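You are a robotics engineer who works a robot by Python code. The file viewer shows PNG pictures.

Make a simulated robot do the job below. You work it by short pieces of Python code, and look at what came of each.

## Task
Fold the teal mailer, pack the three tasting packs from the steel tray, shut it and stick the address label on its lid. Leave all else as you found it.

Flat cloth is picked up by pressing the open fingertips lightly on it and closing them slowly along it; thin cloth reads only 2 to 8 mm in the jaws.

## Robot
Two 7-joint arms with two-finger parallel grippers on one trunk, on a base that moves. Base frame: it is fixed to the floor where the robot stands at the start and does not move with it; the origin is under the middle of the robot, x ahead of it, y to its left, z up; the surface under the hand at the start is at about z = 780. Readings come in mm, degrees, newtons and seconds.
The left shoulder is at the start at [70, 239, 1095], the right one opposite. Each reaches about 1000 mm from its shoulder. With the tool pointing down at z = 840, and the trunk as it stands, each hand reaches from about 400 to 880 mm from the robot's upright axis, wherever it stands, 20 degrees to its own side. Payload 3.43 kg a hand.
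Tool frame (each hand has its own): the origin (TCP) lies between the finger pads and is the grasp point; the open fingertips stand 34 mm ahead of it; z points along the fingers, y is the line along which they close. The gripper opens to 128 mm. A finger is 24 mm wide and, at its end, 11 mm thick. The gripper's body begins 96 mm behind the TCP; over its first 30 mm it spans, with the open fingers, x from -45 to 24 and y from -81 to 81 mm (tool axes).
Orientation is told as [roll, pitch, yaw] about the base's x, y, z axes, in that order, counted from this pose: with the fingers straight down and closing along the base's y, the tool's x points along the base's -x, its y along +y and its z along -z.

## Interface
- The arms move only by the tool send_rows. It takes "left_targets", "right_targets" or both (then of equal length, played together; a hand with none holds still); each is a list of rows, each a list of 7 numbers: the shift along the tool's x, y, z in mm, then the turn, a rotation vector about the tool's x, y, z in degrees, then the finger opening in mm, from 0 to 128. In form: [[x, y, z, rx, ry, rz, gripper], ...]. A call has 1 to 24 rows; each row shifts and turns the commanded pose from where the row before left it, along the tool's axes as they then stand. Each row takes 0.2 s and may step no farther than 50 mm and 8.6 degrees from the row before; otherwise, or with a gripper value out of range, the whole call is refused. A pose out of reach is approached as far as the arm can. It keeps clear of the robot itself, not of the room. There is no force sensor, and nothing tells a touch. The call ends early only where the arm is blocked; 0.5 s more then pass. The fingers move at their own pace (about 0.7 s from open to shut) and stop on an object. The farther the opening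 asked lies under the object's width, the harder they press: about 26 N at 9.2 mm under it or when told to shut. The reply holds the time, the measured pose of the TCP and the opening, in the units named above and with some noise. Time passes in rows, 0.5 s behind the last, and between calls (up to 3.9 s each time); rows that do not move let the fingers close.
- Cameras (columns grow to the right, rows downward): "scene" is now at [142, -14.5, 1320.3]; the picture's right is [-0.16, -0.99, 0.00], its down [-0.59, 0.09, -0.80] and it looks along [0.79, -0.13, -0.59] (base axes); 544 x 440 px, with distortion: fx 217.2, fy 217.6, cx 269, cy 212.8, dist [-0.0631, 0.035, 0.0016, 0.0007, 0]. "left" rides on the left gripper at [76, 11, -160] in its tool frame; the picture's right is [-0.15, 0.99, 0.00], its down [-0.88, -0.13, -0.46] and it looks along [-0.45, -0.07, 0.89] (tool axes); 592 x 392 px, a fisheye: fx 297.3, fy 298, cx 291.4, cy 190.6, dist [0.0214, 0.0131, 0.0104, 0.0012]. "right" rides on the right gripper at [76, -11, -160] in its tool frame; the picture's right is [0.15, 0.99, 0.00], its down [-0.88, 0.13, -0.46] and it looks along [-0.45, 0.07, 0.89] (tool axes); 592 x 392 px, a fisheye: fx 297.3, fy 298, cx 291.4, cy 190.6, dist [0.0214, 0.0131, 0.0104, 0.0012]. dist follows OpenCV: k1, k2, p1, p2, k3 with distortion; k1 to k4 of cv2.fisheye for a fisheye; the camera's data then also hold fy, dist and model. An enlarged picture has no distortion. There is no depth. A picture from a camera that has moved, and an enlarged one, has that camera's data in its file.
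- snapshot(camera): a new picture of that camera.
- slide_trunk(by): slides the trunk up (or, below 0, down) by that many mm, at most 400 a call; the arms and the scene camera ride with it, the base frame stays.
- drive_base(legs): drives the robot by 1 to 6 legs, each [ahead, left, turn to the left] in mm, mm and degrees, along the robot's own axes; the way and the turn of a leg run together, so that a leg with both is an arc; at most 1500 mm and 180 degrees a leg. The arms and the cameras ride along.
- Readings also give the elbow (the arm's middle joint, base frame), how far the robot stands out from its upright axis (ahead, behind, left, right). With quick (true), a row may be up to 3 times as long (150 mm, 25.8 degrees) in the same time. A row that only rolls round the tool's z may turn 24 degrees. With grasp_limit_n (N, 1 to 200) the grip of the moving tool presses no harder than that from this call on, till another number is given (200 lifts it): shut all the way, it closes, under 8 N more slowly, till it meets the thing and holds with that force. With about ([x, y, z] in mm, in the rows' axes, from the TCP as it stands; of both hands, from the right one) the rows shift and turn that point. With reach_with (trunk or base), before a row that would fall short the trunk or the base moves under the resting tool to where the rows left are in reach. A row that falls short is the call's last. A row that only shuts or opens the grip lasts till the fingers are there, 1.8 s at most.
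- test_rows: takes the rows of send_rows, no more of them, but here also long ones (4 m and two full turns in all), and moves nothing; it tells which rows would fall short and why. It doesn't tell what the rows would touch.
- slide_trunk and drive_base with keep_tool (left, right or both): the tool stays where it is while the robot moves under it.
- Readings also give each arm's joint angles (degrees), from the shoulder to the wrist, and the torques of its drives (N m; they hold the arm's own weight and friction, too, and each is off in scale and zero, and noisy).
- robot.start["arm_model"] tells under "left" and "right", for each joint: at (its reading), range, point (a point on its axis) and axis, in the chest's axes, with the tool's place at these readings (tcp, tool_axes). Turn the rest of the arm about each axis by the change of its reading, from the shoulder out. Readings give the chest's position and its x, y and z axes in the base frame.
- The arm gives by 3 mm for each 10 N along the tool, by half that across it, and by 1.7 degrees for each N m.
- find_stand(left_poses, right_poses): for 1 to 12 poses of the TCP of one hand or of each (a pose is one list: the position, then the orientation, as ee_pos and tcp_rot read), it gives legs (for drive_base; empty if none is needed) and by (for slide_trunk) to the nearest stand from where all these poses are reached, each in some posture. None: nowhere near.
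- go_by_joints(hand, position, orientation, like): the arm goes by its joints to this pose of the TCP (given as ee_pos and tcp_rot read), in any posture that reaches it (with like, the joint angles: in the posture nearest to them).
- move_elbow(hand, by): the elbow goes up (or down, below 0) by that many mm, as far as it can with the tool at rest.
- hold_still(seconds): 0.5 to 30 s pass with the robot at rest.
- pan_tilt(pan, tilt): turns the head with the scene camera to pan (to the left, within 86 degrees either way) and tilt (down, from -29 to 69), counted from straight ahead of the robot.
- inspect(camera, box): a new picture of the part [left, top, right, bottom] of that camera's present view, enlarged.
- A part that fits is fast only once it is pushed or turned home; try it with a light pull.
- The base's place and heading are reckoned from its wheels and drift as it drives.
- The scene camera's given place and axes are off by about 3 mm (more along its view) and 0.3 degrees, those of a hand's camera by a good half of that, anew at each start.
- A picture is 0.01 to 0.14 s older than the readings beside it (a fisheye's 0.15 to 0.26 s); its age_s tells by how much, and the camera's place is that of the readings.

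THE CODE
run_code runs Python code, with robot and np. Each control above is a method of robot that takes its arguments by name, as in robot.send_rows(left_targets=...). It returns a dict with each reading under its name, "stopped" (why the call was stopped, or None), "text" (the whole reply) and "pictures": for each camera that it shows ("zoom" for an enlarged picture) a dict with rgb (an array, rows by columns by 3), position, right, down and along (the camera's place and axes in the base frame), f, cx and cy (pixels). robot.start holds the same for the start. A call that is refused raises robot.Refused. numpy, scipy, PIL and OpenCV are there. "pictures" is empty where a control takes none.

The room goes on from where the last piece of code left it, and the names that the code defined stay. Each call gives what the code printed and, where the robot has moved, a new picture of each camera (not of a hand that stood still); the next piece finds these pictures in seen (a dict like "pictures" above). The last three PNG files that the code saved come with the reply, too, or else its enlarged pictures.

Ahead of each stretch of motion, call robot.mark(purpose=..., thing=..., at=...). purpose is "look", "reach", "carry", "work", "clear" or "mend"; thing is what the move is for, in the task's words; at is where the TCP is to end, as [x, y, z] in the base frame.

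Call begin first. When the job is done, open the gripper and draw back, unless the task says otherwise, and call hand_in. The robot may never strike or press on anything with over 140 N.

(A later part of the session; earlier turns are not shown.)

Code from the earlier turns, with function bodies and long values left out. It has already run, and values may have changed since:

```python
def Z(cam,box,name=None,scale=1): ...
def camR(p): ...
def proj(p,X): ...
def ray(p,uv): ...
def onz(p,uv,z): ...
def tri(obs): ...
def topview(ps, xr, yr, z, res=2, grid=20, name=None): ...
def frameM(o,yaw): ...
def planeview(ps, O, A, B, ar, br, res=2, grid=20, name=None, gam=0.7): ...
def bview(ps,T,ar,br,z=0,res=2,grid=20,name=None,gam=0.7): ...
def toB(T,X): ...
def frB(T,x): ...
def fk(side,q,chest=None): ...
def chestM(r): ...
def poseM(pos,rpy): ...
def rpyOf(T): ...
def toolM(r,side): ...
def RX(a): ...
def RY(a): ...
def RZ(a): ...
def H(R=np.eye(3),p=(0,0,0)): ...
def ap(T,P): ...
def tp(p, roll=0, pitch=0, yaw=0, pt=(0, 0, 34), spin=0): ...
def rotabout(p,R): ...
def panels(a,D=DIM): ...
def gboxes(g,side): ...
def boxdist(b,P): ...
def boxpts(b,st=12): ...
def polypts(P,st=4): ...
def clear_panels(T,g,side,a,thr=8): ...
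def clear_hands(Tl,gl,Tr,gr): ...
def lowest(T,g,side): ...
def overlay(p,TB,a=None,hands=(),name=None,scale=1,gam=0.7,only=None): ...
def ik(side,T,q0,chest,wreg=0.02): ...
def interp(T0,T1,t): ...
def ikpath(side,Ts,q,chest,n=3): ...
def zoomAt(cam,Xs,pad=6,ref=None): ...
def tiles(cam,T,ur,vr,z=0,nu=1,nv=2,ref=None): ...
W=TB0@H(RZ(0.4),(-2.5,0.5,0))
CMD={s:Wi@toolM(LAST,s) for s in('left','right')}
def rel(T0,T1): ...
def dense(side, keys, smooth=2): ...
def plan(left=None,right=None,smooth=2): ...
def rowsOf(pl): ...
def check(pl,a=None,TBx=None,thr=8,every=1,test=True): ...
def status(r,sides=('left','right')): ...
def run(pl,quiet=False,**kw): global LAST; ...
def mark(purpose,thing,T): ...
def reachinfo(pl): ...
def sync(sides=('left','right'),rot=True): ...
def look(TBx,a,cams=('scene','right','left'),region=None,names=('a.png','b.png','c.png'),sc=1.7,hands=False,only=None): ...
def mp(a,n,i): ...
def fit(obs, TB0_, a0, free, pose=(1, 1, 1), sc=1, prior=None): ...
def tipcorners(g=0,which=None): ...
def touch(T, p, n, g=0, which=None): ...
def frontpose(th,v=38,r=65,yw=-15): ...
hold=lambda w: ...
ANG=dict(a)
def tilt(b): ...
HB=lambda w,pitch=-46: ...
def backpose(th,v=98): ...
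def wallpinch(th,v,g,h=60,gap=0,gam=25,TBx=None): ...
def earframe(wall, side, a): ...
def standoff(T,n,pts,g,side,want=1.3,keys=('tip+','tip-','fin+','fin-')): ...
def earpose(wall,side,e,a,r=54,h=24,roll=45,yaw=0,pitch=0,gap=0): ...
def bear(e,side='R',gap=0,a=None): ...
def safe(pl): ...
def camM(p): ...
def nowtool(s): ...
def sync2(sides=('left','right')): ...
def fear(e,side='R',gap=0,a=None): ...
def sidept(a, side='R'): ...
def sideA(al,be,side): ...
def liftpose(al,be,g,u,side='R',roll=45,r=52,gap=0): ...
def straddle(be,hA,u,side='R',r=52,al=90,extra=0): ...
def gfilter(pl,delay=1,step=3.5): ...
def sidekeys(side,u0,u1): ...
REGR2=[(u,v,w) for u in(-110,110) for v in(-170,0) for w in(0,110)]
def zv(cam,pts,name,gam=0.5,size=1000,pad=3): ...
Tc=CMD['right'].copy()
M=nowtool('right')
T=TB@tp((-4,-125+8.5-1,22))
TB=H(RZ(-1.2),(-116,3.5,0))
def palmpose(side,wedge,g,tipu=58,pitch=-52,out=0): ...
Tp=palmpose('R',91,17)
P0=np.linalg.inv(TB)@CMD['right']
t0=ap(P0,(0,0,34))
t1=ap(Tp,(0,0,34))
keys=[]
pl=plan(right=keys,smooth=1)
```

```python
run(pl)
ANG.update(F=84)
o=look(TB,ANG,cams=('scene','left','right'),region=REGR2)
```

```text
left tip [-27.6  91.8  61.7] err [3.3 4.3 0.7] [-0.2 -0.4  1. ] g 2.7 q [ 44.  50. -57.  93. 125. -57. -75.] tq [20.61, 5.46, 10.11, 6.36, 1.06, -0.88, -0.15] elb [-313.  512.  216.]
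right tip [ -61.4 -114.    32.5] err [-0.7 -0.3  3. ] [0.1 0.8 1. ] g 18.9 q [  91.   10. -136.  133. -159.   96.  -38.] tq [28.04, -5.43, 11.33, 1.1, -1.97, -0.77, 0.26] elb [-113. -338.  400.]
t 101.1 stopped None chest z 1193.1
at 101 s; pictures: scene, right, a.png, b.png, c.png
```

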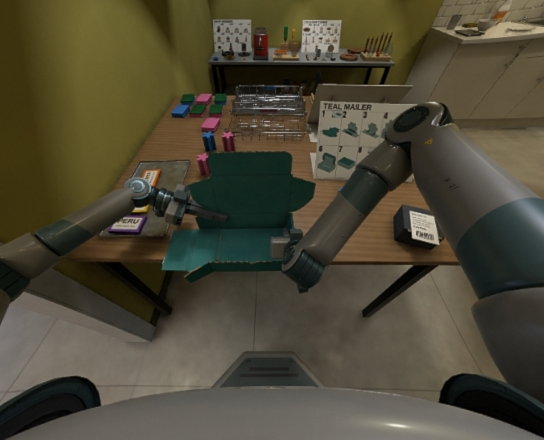

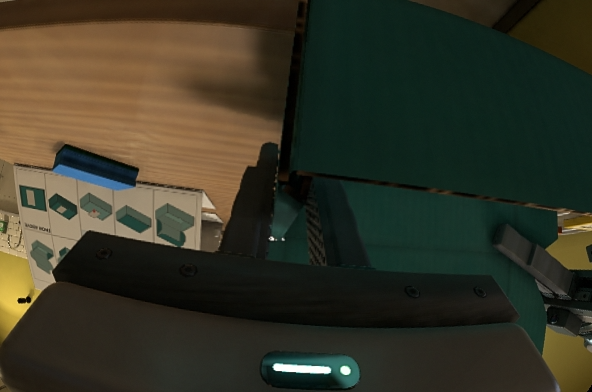

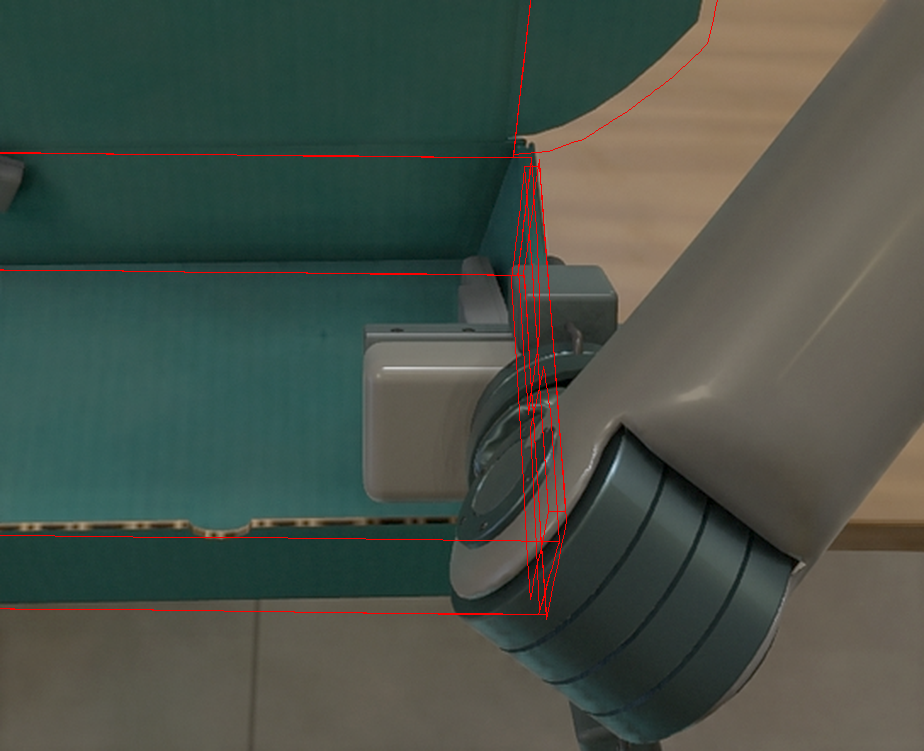

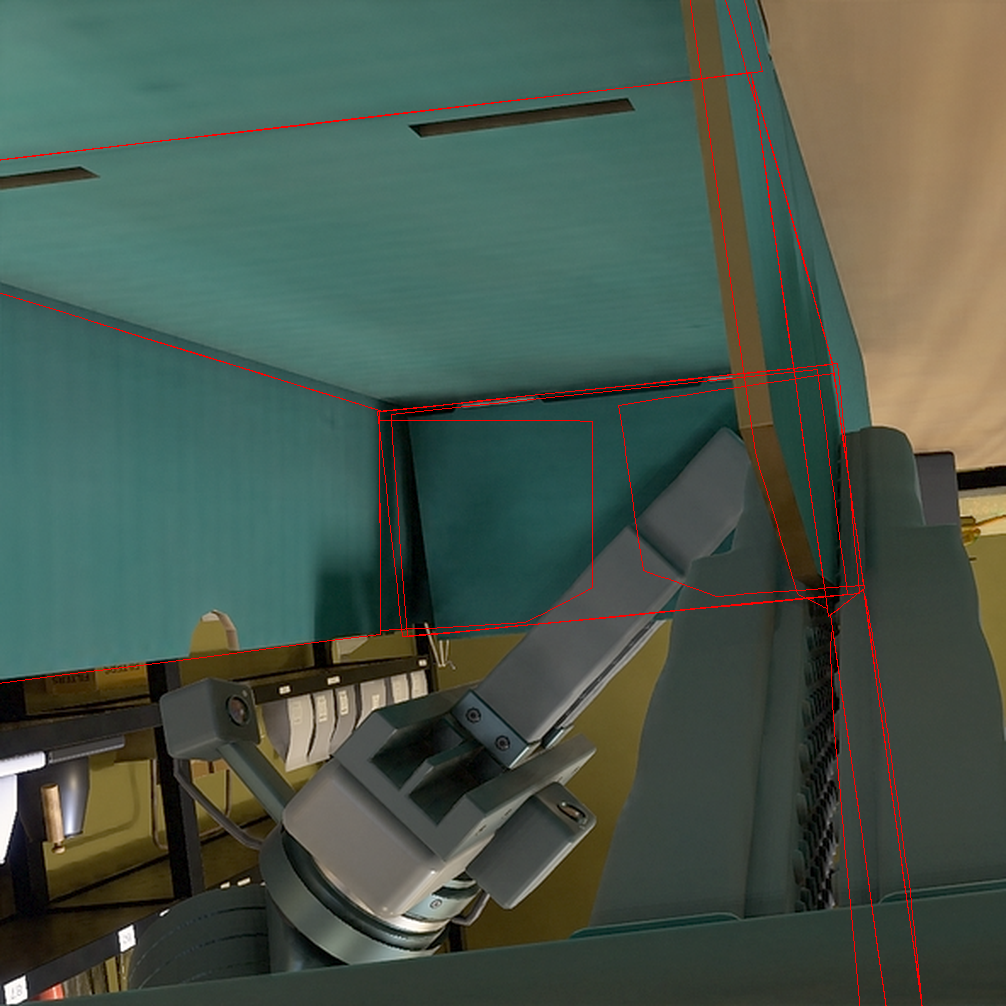

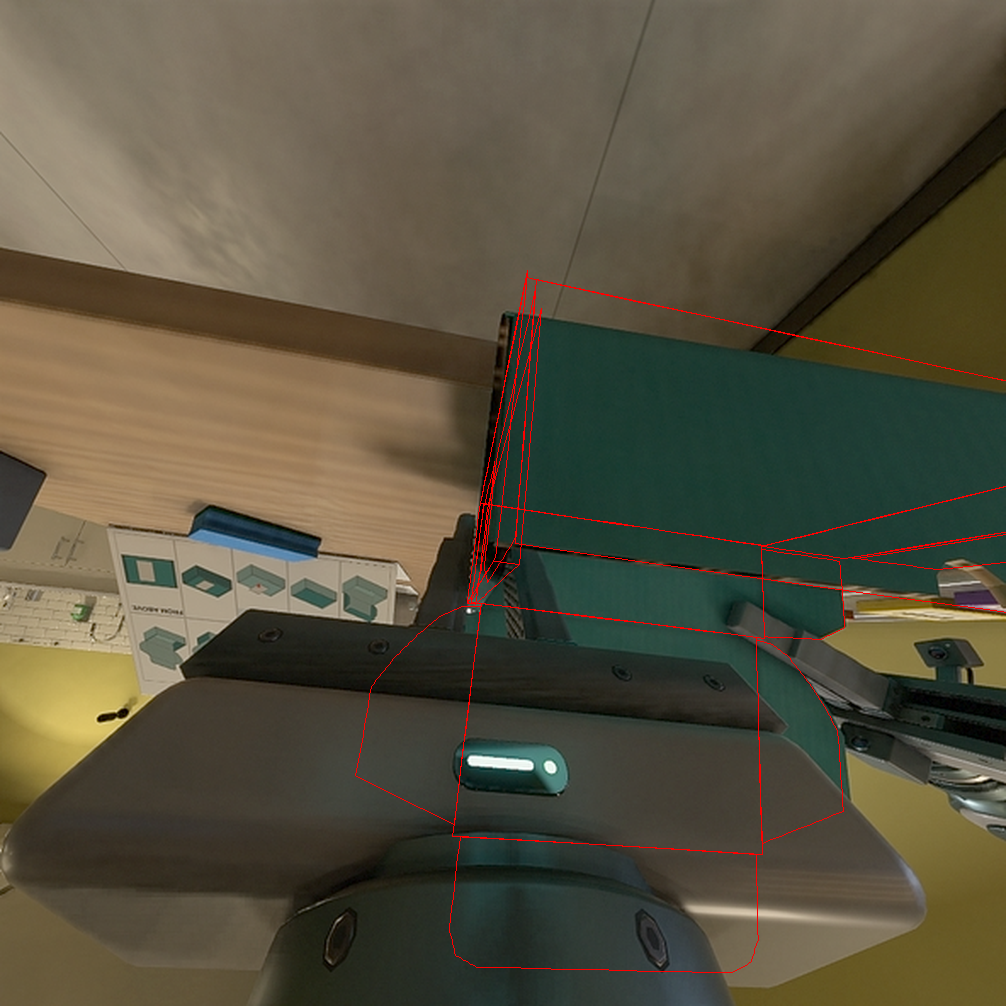

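```python
ref=robot.snapshot(camera='scene')['pictures']['scene']
S4=tiles('scene',W,(-210,-20),(-140,310),nv=2,ref=ref)
bview(S4,W,(-220,0),(-150,310),2.7,2.5,20,'a.png')
bview(S4,W,(-230,0),(-150,310),80,2.5,20,'b.png');
```

```text
at 101 s; pictures: a.png, b.png
```

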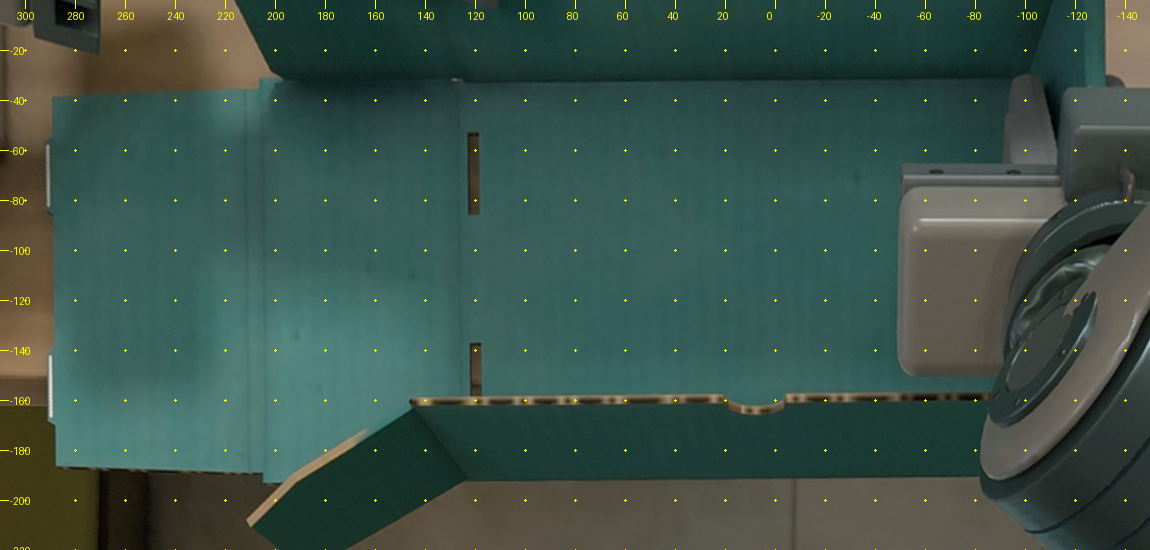

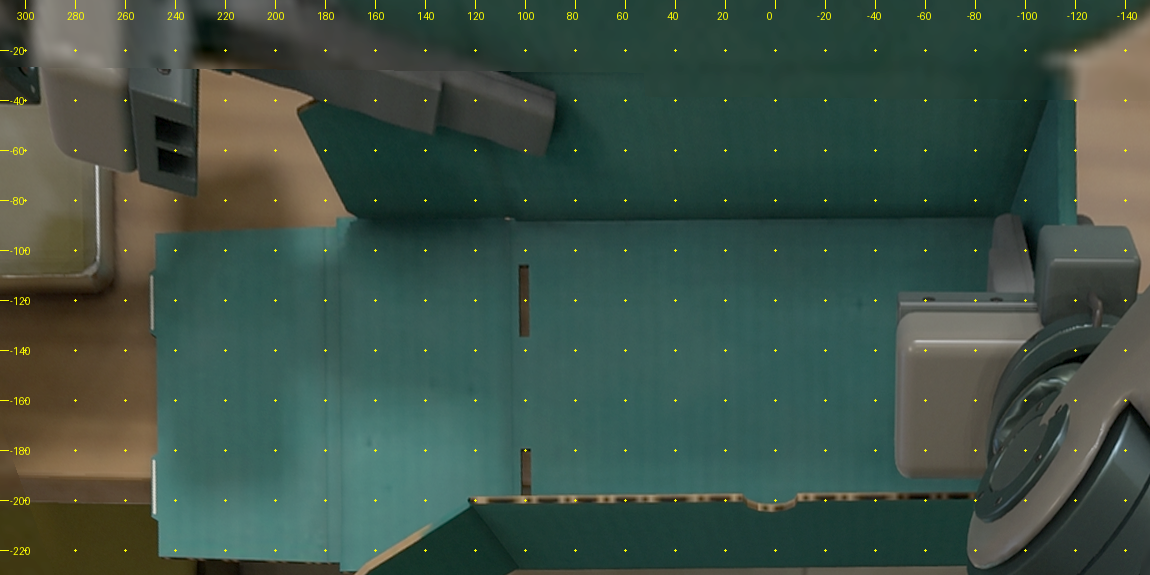

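```python
TB=H(RZ(0.5),(-111.5,2,0))
Ml=nowtool('left'); Mr=nowtool('right'); print((Mr[:3,3]-CMD['right'][:3,3]).round(1), ap(np.linalg.inv(TB)@Mr,(24,0,-96)).round(1))
Lk=Ml.copy(); Lk[:3,3]-=np.array([1.5,0.5,1.3])
T1_=TB@palmpose('R',88,9.5,57)
pl=plan(right=[(interp(CMD['right'],T1_,0.7),17,0.4),(T1_,0,0.2),(None,0,0.8)],left=[(Lk,0,0.6)],smooth=1); pl['right']=[(T,17 if i<2 else 0) for i,(T,g) in enumerate(pl['right'])]
if safe(pl): run(pl)
zv('left',[(-85,-118,-5),(20,-118,-5),(-85,-118,105),(20,-118,105)],'a.png',0.4)
zv('right',[(-85,-135,95),(-85,-100,95),(-80,-100,0),(-80,-135,0)],'b.png',0.45);
```

```text
[-2.1  0.1  4.1] [ -68.7 -114.3   96.4]
every row is in reach
left tip [-28.2  95.4  62.9] err [3.6 4.8 2.7] [-0.2 -0.4  0.6] g 2.7 q [ 44.  51. -57.  94. 125. -56. -75.] tq [19.82, 5.83, 9.69, 5.98, 1.09, -0.86, -0.28] elb [-316.  510.  211.]
right tip [ -57.1 -115.2   29.2] err [-3.4  2.2  2.6] [-0.   0.6  0.5] g 8.5 q [  92.   10. -137.  132. -161.   94.  -39.] tq [30.98, -3.42, 9.46, -0.48, -1.46, 0.14, 0.17] elb [-114. -341.  404.]
t 102.5 stopped None chest z 1193.8
at 103 s; pictures: scene, right, left, a.png, b.png
```

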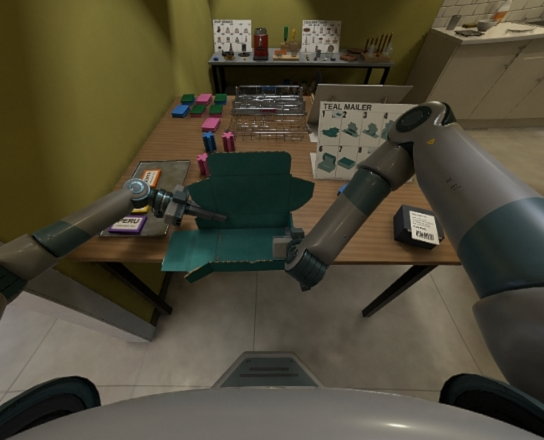

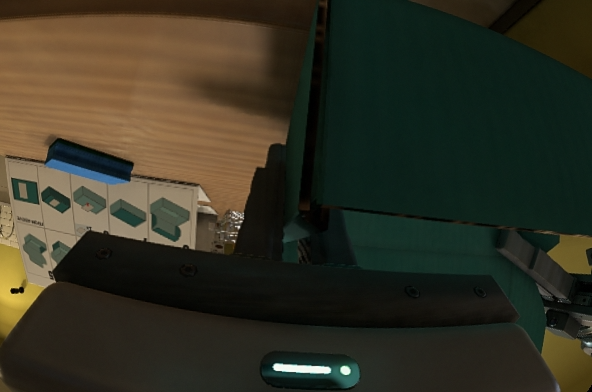

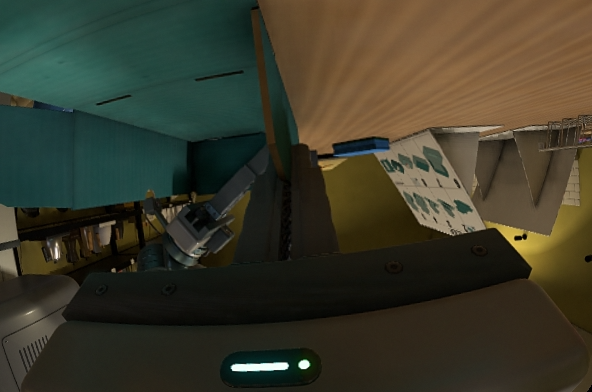

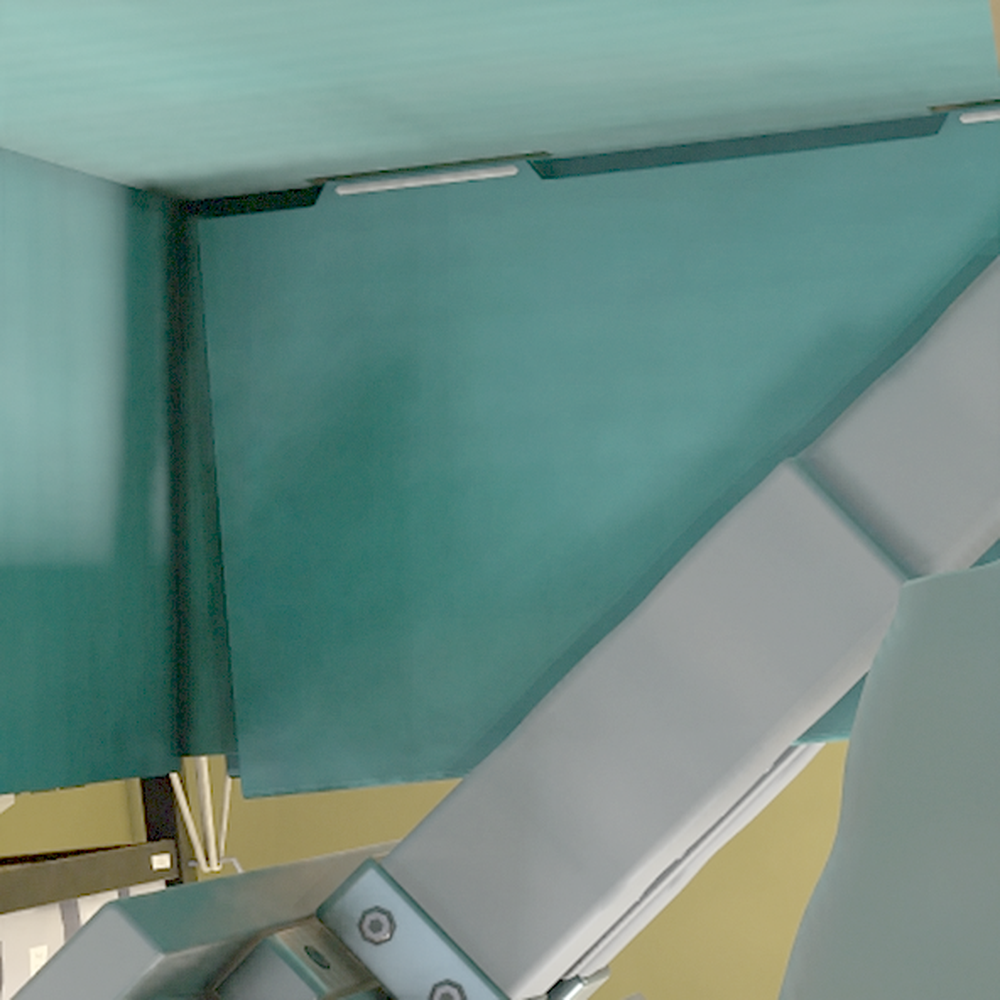

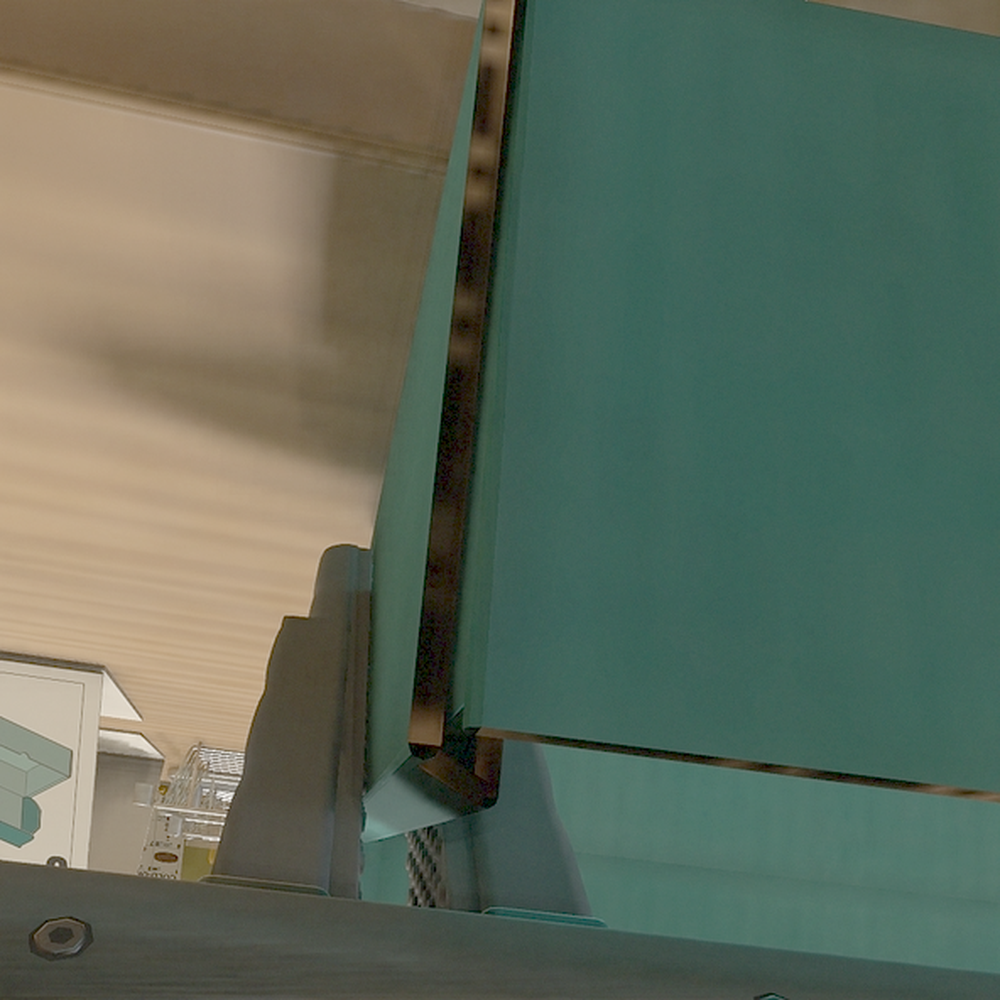

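```python
Tc=CMD['right'].copy(); Tc[2,3]-=17
pl=plan(right=[(None,0,0.2),(Tc,0,1.2),(None,0,0.4)]); mark('work','teal mailer right inner wall: press its top down',Tc); run(pl,grasp_limit_n=11)
zv('left',[(-85,-118,-5),(20,-118,-5),(-85,-118,105),(20,-118,105)],'a.png',0.4)
zv('right',[(-85,-135,95),(-85,-100,95),(-80,-100,0),(-80,-135,0)],'b.png',0.45);
```

```text
left tip [-28.6  95.2  62.9] err [3.2 4.6 2.6] [-0.3 -0.6  0.6] g 2.7 q [ 44.  51. -57.  93. 125. -56. -76.] tq [17.92, 5.8, 9.81, 4.79, 1.11, -1.17, -0.3] elb [-317.  510.  217.]
right tip [ -56.1 -115.4   16.7] err [-2.   2.1  7.6] [-0.2  1.6  0.5] g 9.4 q [  91.   10. -138.  130. -162.   92.  -39.] tq [18.24, -3.32, 2.9, 0.83, 1.57, -3.43, 0.13] elb [-113. -336.  400.]
t 104.4 stopped None chest z 1196.6
at 104 s; pictures: scene, right, a.png, b.png
```

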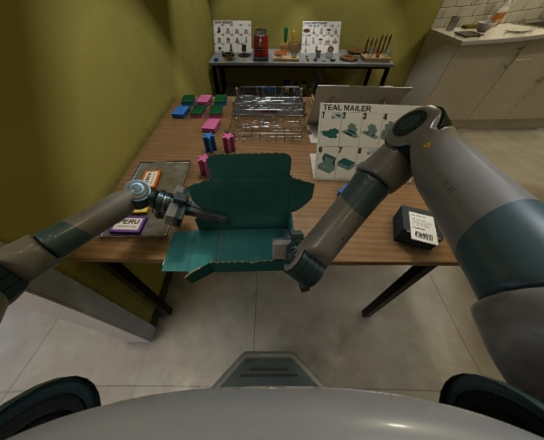

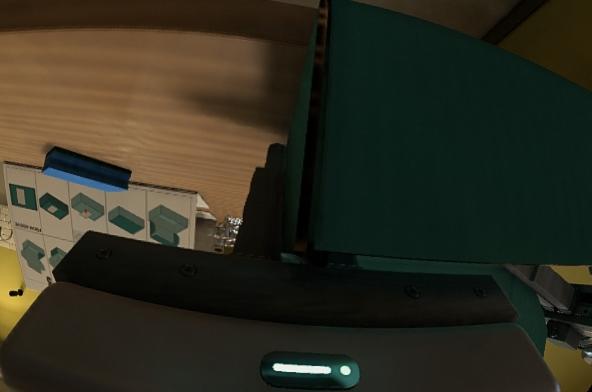

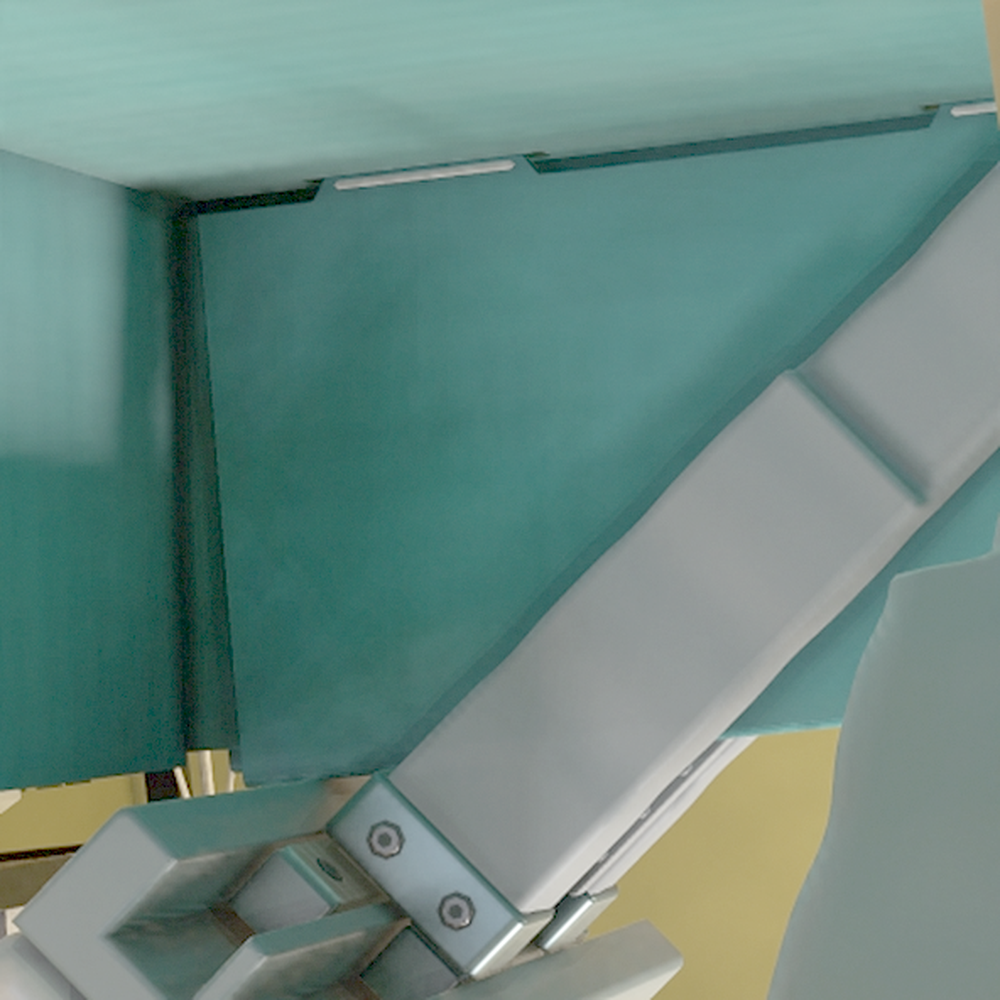

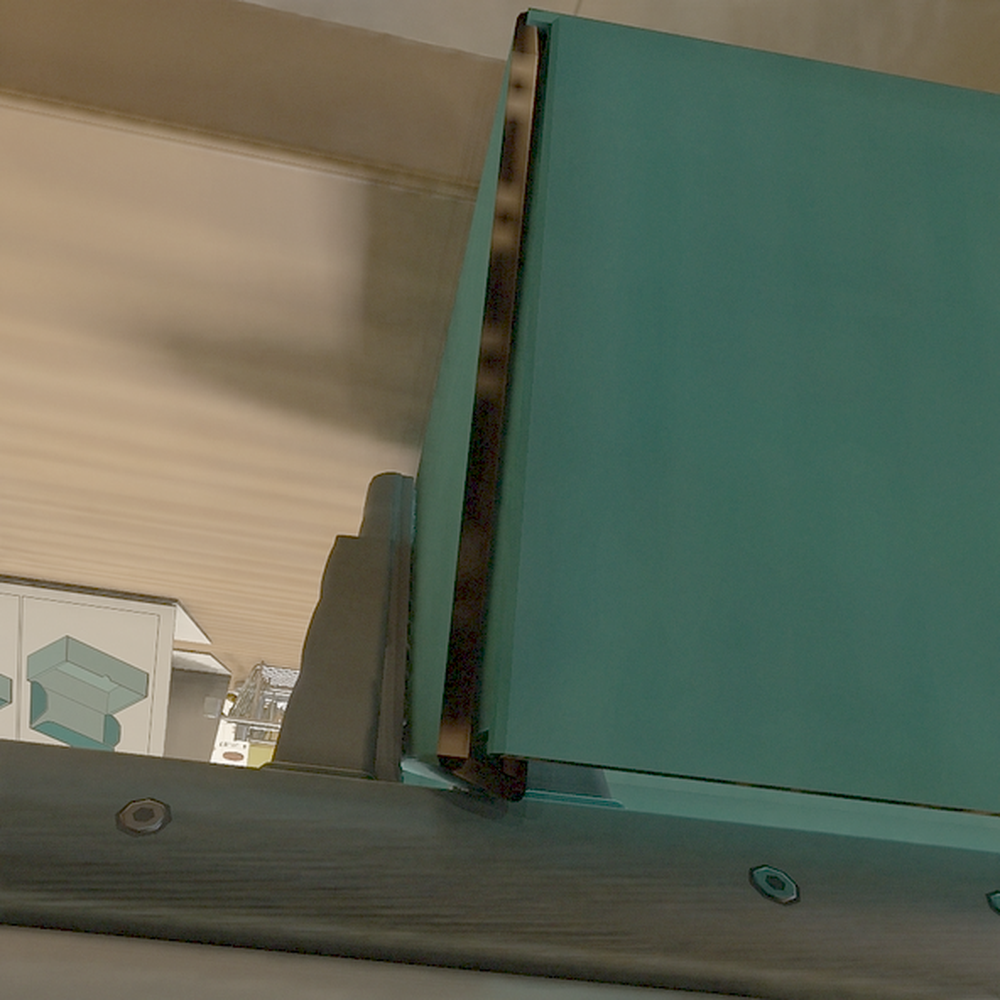

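```python
pe=ap(CMD['right'],(24,0,-96)); Tc=rotabout(pe,RY(-1.5))@CMD['right']; Tc[2,3]-=7
pl=plan(right=[(Tc,0,1.0),(None,0,0.4)])
if safe(pl): run(pl)
zv('left',[(-85,-118,-5),(20,-118,-5),(-85,-118,105),(20,-118,105)],'a.png',0.4)
zv('right',[(-85,-135,95),(-85,-100,95),(-80,-100,0),(-80,-135,0)],'b.png',0.45);
```

```text
every row is in reach
left tip [-29.1  95.3  62.4] err [2.5 4.7 2.2] [-0.2 -0.6  0.7] g 2.7 q [ 44.  51. -57.  93. 125. -56. -76.] tq [20.8, 6.33, 8.49, 5.74, 1.04, -1.03, -0.26] elb [-318.  512.  218.]
right tip [ -55.7 -115.2   14.6] err [-2.7  2.3 10. ] [-0.   3.   0.3] g 9.3 q [  92.    9. -139.  130. -161.   92.  -37.] tq [13.59, -4.73, 2.18, 0.03, 0.76, -3.11, 0.25] elb [-111. -331.  404.]
t 106.0 stopped None chest z 1196.3
at 106 s; pictures: scene, a.png, b.png
```

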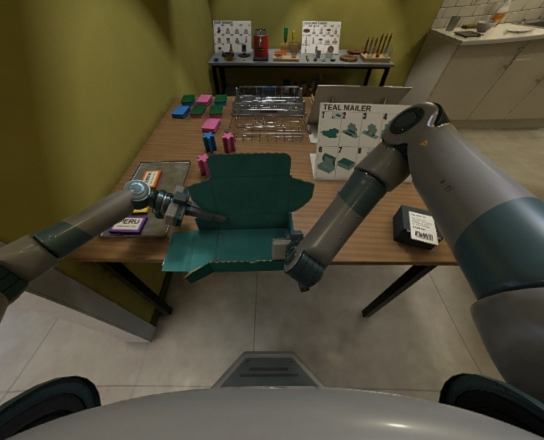

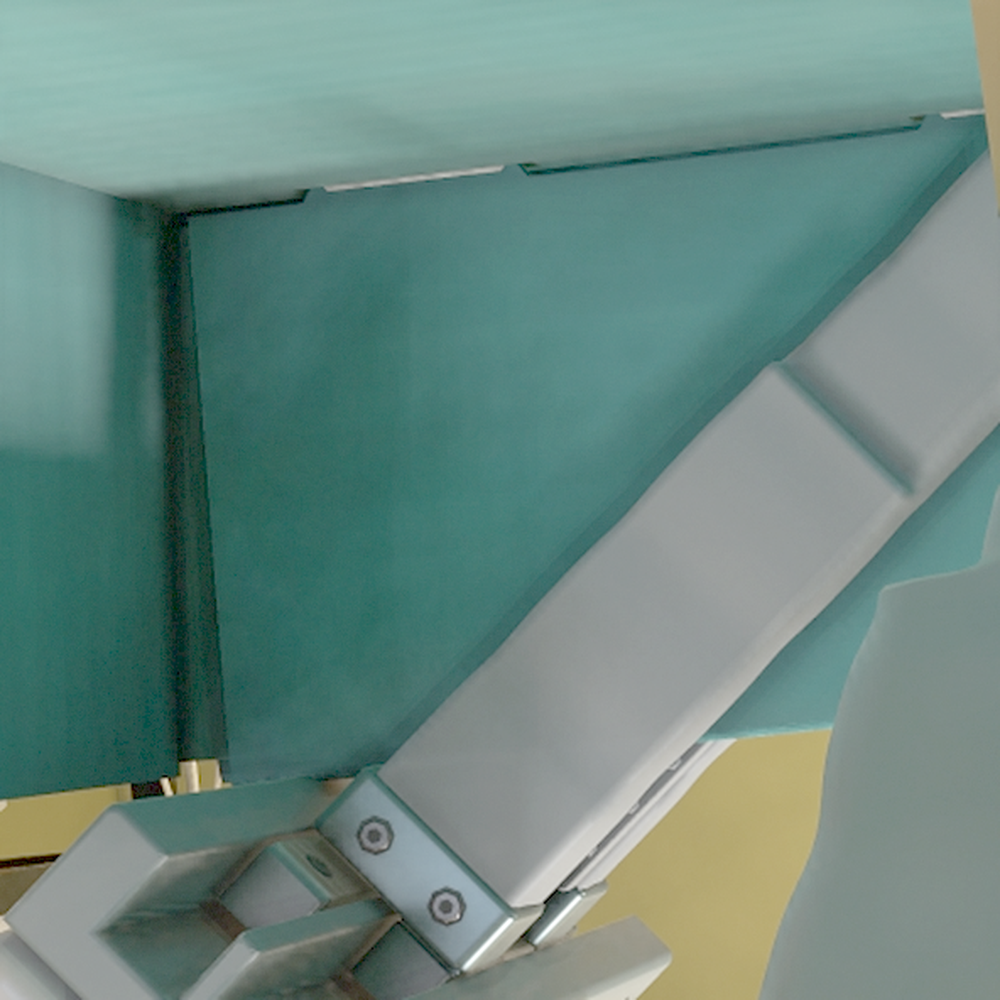

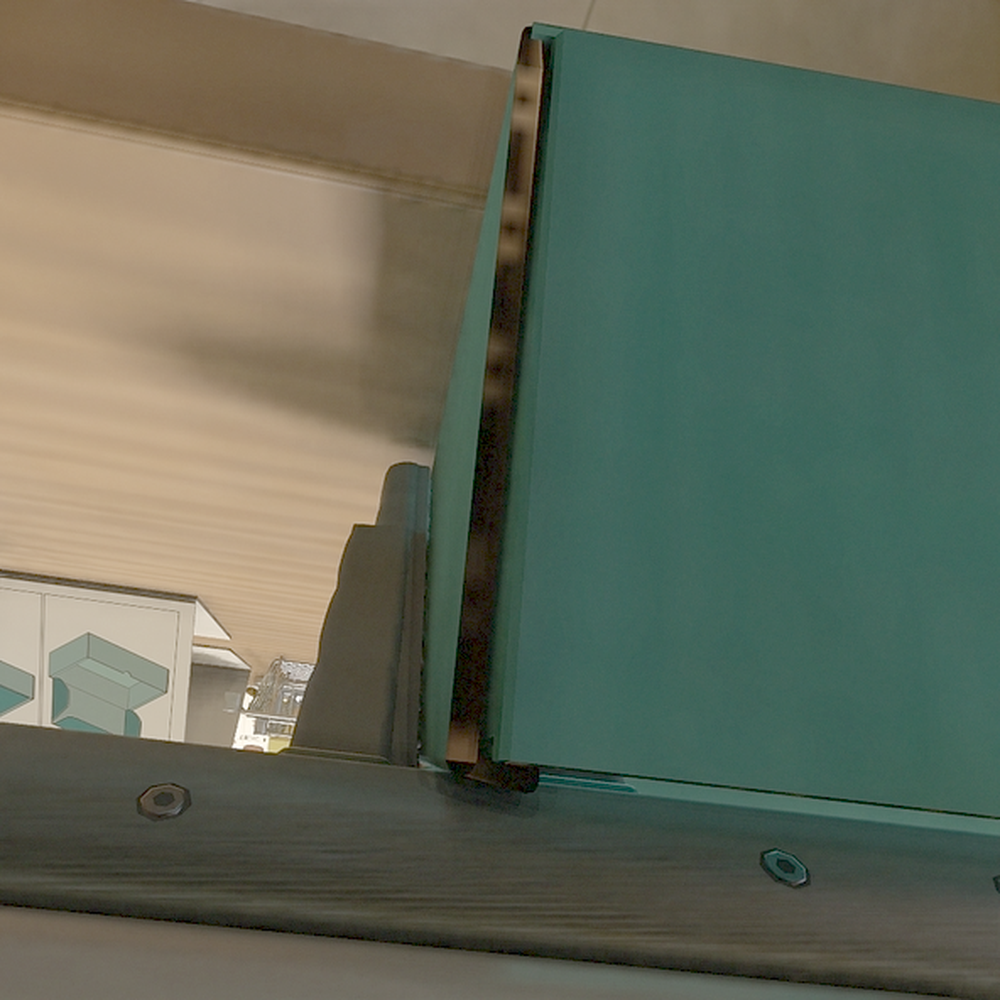

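```python
pe=ap(CMD['right'],(24,0,-96)); Tc=rotabout(pe,RY(-2))@CMD['right']; Tc[2,3]-=6
pl=plan(right=[(Tc,0,0.8),(None,0,0.4)])
if safe(pl): run(pl)
zv('left',[(-85,-118,-5),(20,-118,-5),(-85,-118,105),(20,-118,105)],'a.png',0.4)
zv('right',[(-85,-135,95),(-85,-100,95),(-80,-100,0),(-80,-135,0)],'b.png',0.45);
```

```text
every row is in reach
left tip [-29.5  95.5  62.8] err [2.1 4.9 2.5] [-0.4 -0.7  0.8] g 2.7 q [ 44.  51. -57.  94. 125. -56. -76.] tq [20.67, 6.31, 8.92, 4.39, 1.07, -0.98, -0.07] elb [-318.  513.  214.]
right tip [ -55.4 -114.8   14.3] err [-3.8  2.6 12.4] [0.2 4.7 0.4] g 9.4 q [  94.    6. -143.  130. -160.   90.  -32.] tq [10.9, -5.39, 1.81, -0.64, 0.01, -3.53, 0.36] elb [-109. -308.  421.]
t 107.3 stopped None chest z 1192.8
at 107 s; pictures: scene, a.png, b.png
```

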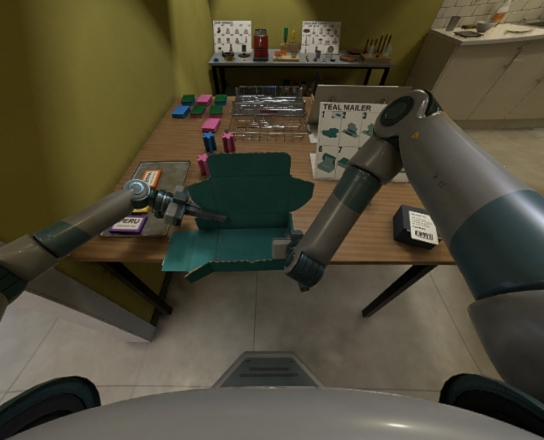

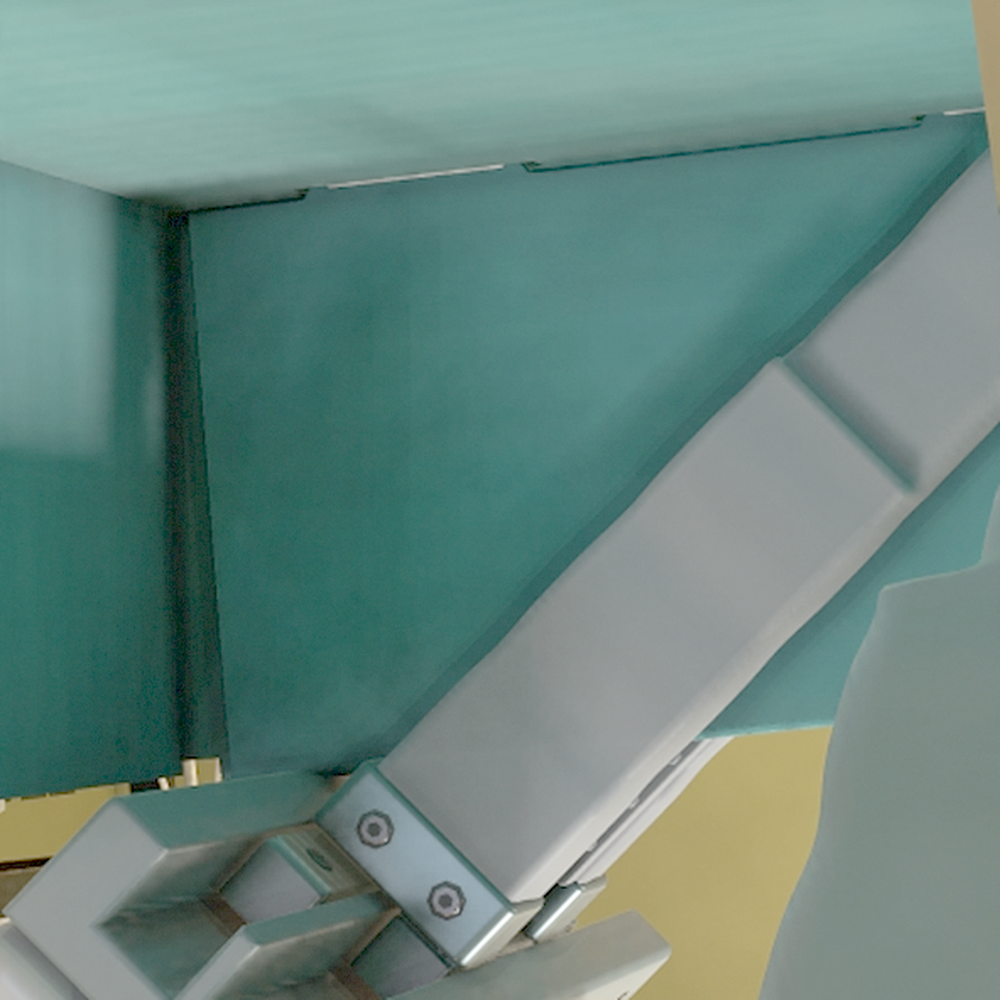

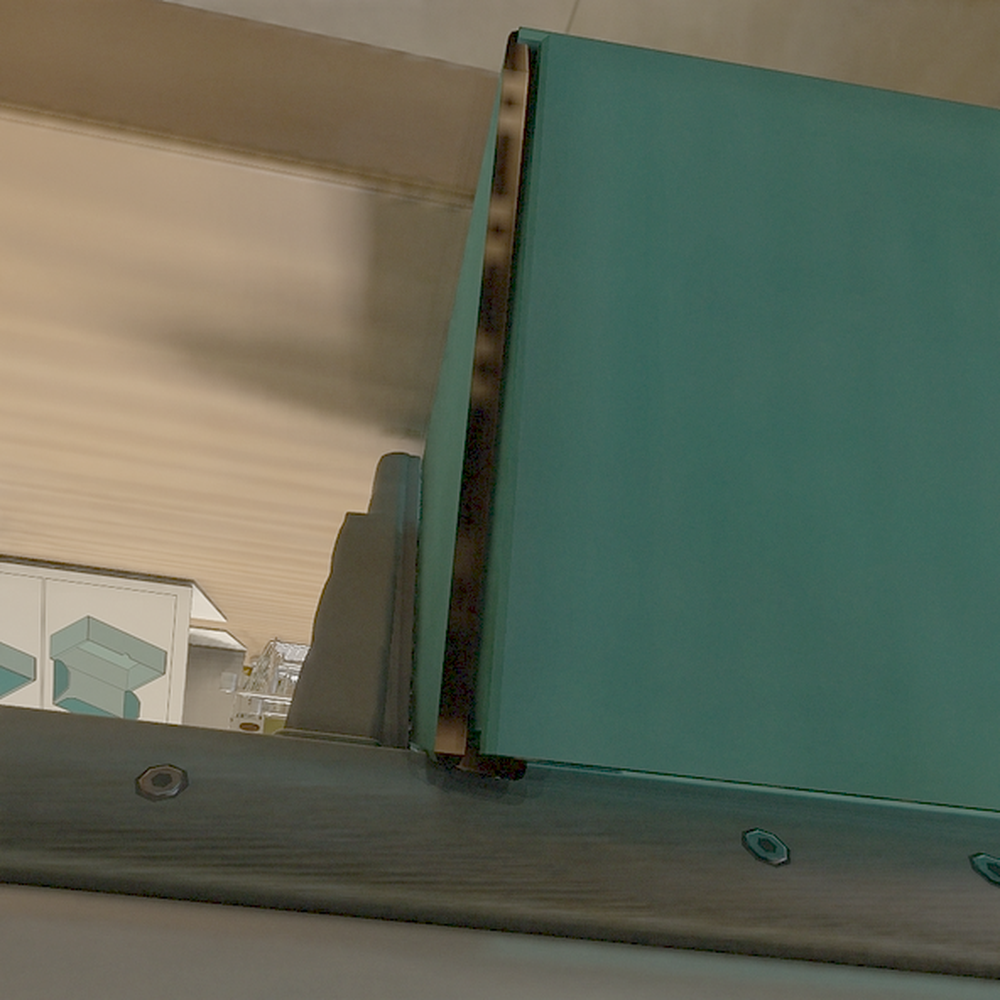

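```python
pe=ap(CMD['right'],(24,0,-96)); Tc=rotabout(pe,RY(3.5))@CMD['right']; Tc[2,3]+=24
pl=plan(right=[(None,30,0.2),(None,30,0.2),(Tc,30,0.8)]); pl['right']=[(T,30) for T,g in pl['right']]
mark('clear','teal mailer right side wall',Tc); run(pl,grasp_limit_n=200)
zv('left',[(-85,-118,-5),(20,-118,-5),(-85,-118,105),(20,-118,105)],'a.png',0.4)
zv('right',[(-85,-135,95),(-85,-100,95),(-80,-100,0),(-80,-135,0)],'b.png',0.45);
```

```text
left tip [-30.6  92.6  61.7] err [1.6 2.  1.4] [-0.3 -0.1 -0.1] g 2.7 q [ 44.  50. -57.  93. 125. -57. -76.] tq [19.98, 9.58, 11.71, 2.01, 0.65, -0.26, -0.4] elb [-315.  510.  215.]
right tip [ -54.4 -116.2   20.4] err [-1.   1.5 -0.5] [-0.2 -0.   0.2] g 30.5 q [  94.    6. -142.  131. -160.   92.  -33.] tq [30.46, -2.81, 7.34, 2.26, -0.64, 0.51, 0.13] elb [-111. -309.  418.]
t 109.3 stopped None chest z 1196.6
at 109 s; pictures: scene, right, a.png, b.png
```

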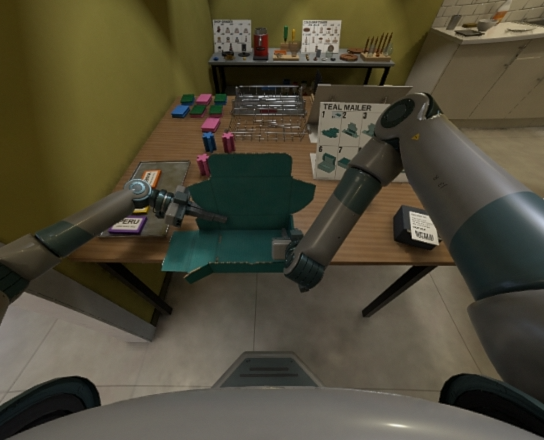

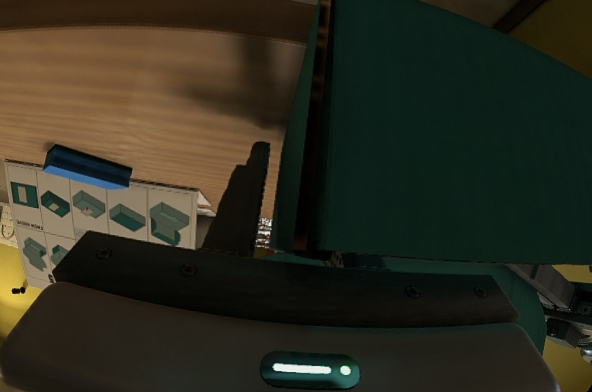

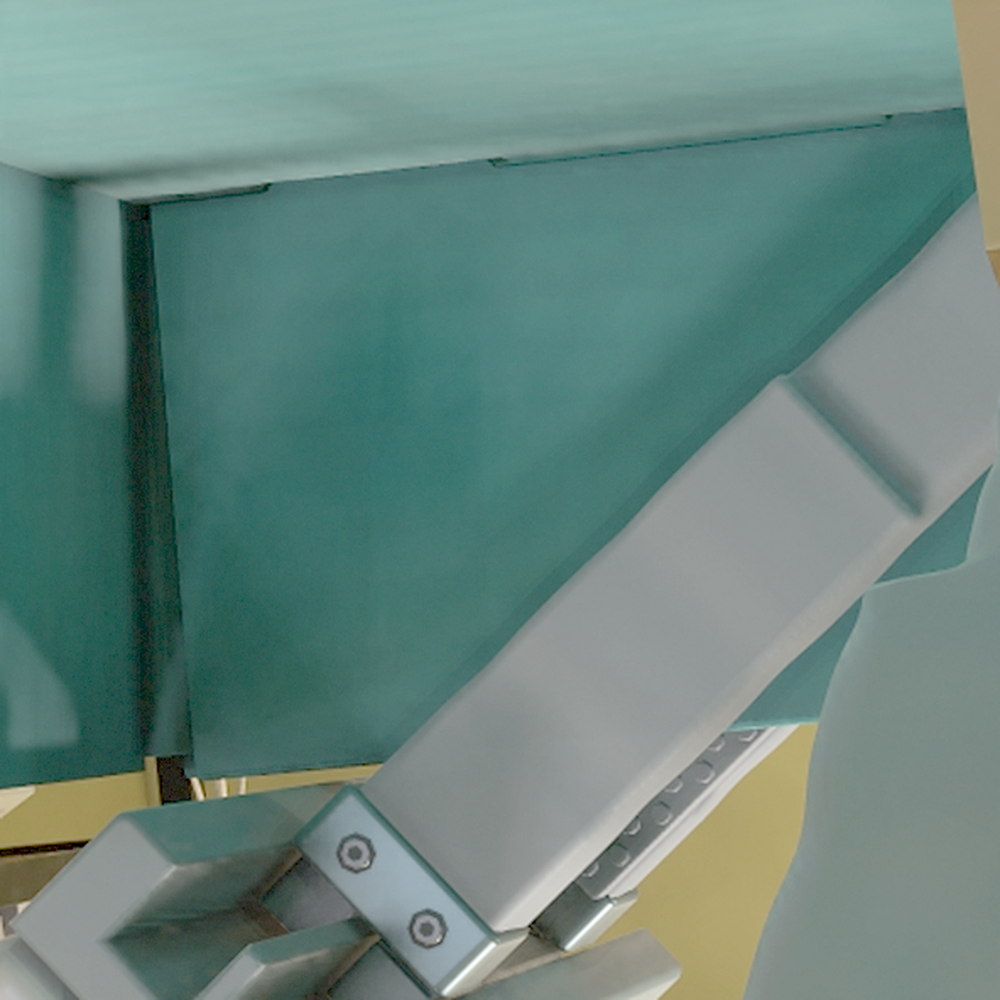

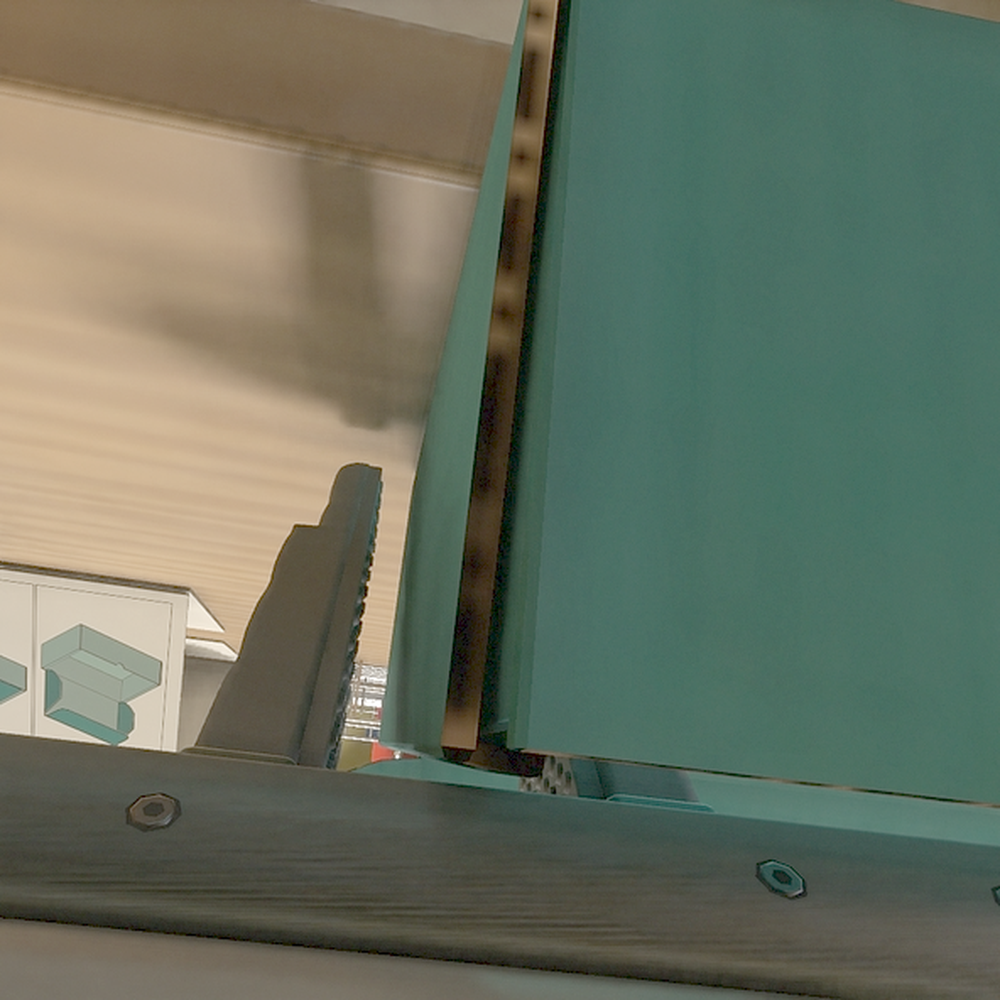

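```python
def floorview(name='a.png',ur=(-220,0),vr=(-150,310),z=2.7,res=2.5):
    ref=robot.snapshot(camera='scene')['pictures']['scene']
    S=tiles('scene',W,ur,vr,z=z,nv=2,ref=ref); bview(S,W,ur,vr,z,res,20,name); return S
floorview()
print(ap(nowtool('right'),(0,0,34)),ap(nowtool('left'),(0,0,34)))
o=look(H(RZ(-0.3),(-113,2.5,0)),{**ANG,'F':85},cams=('right',),region=[(u,v,w) for u in(-85,80) for v in(-140,0) for w in(0,90)],names=('b.png',))
```

```text
[ -54.58573375 -115.78407157   21.7107407 ] [-32.42867347  90.57234332  62.00695625]
at 109 s; pictures: a.png, b.png
```

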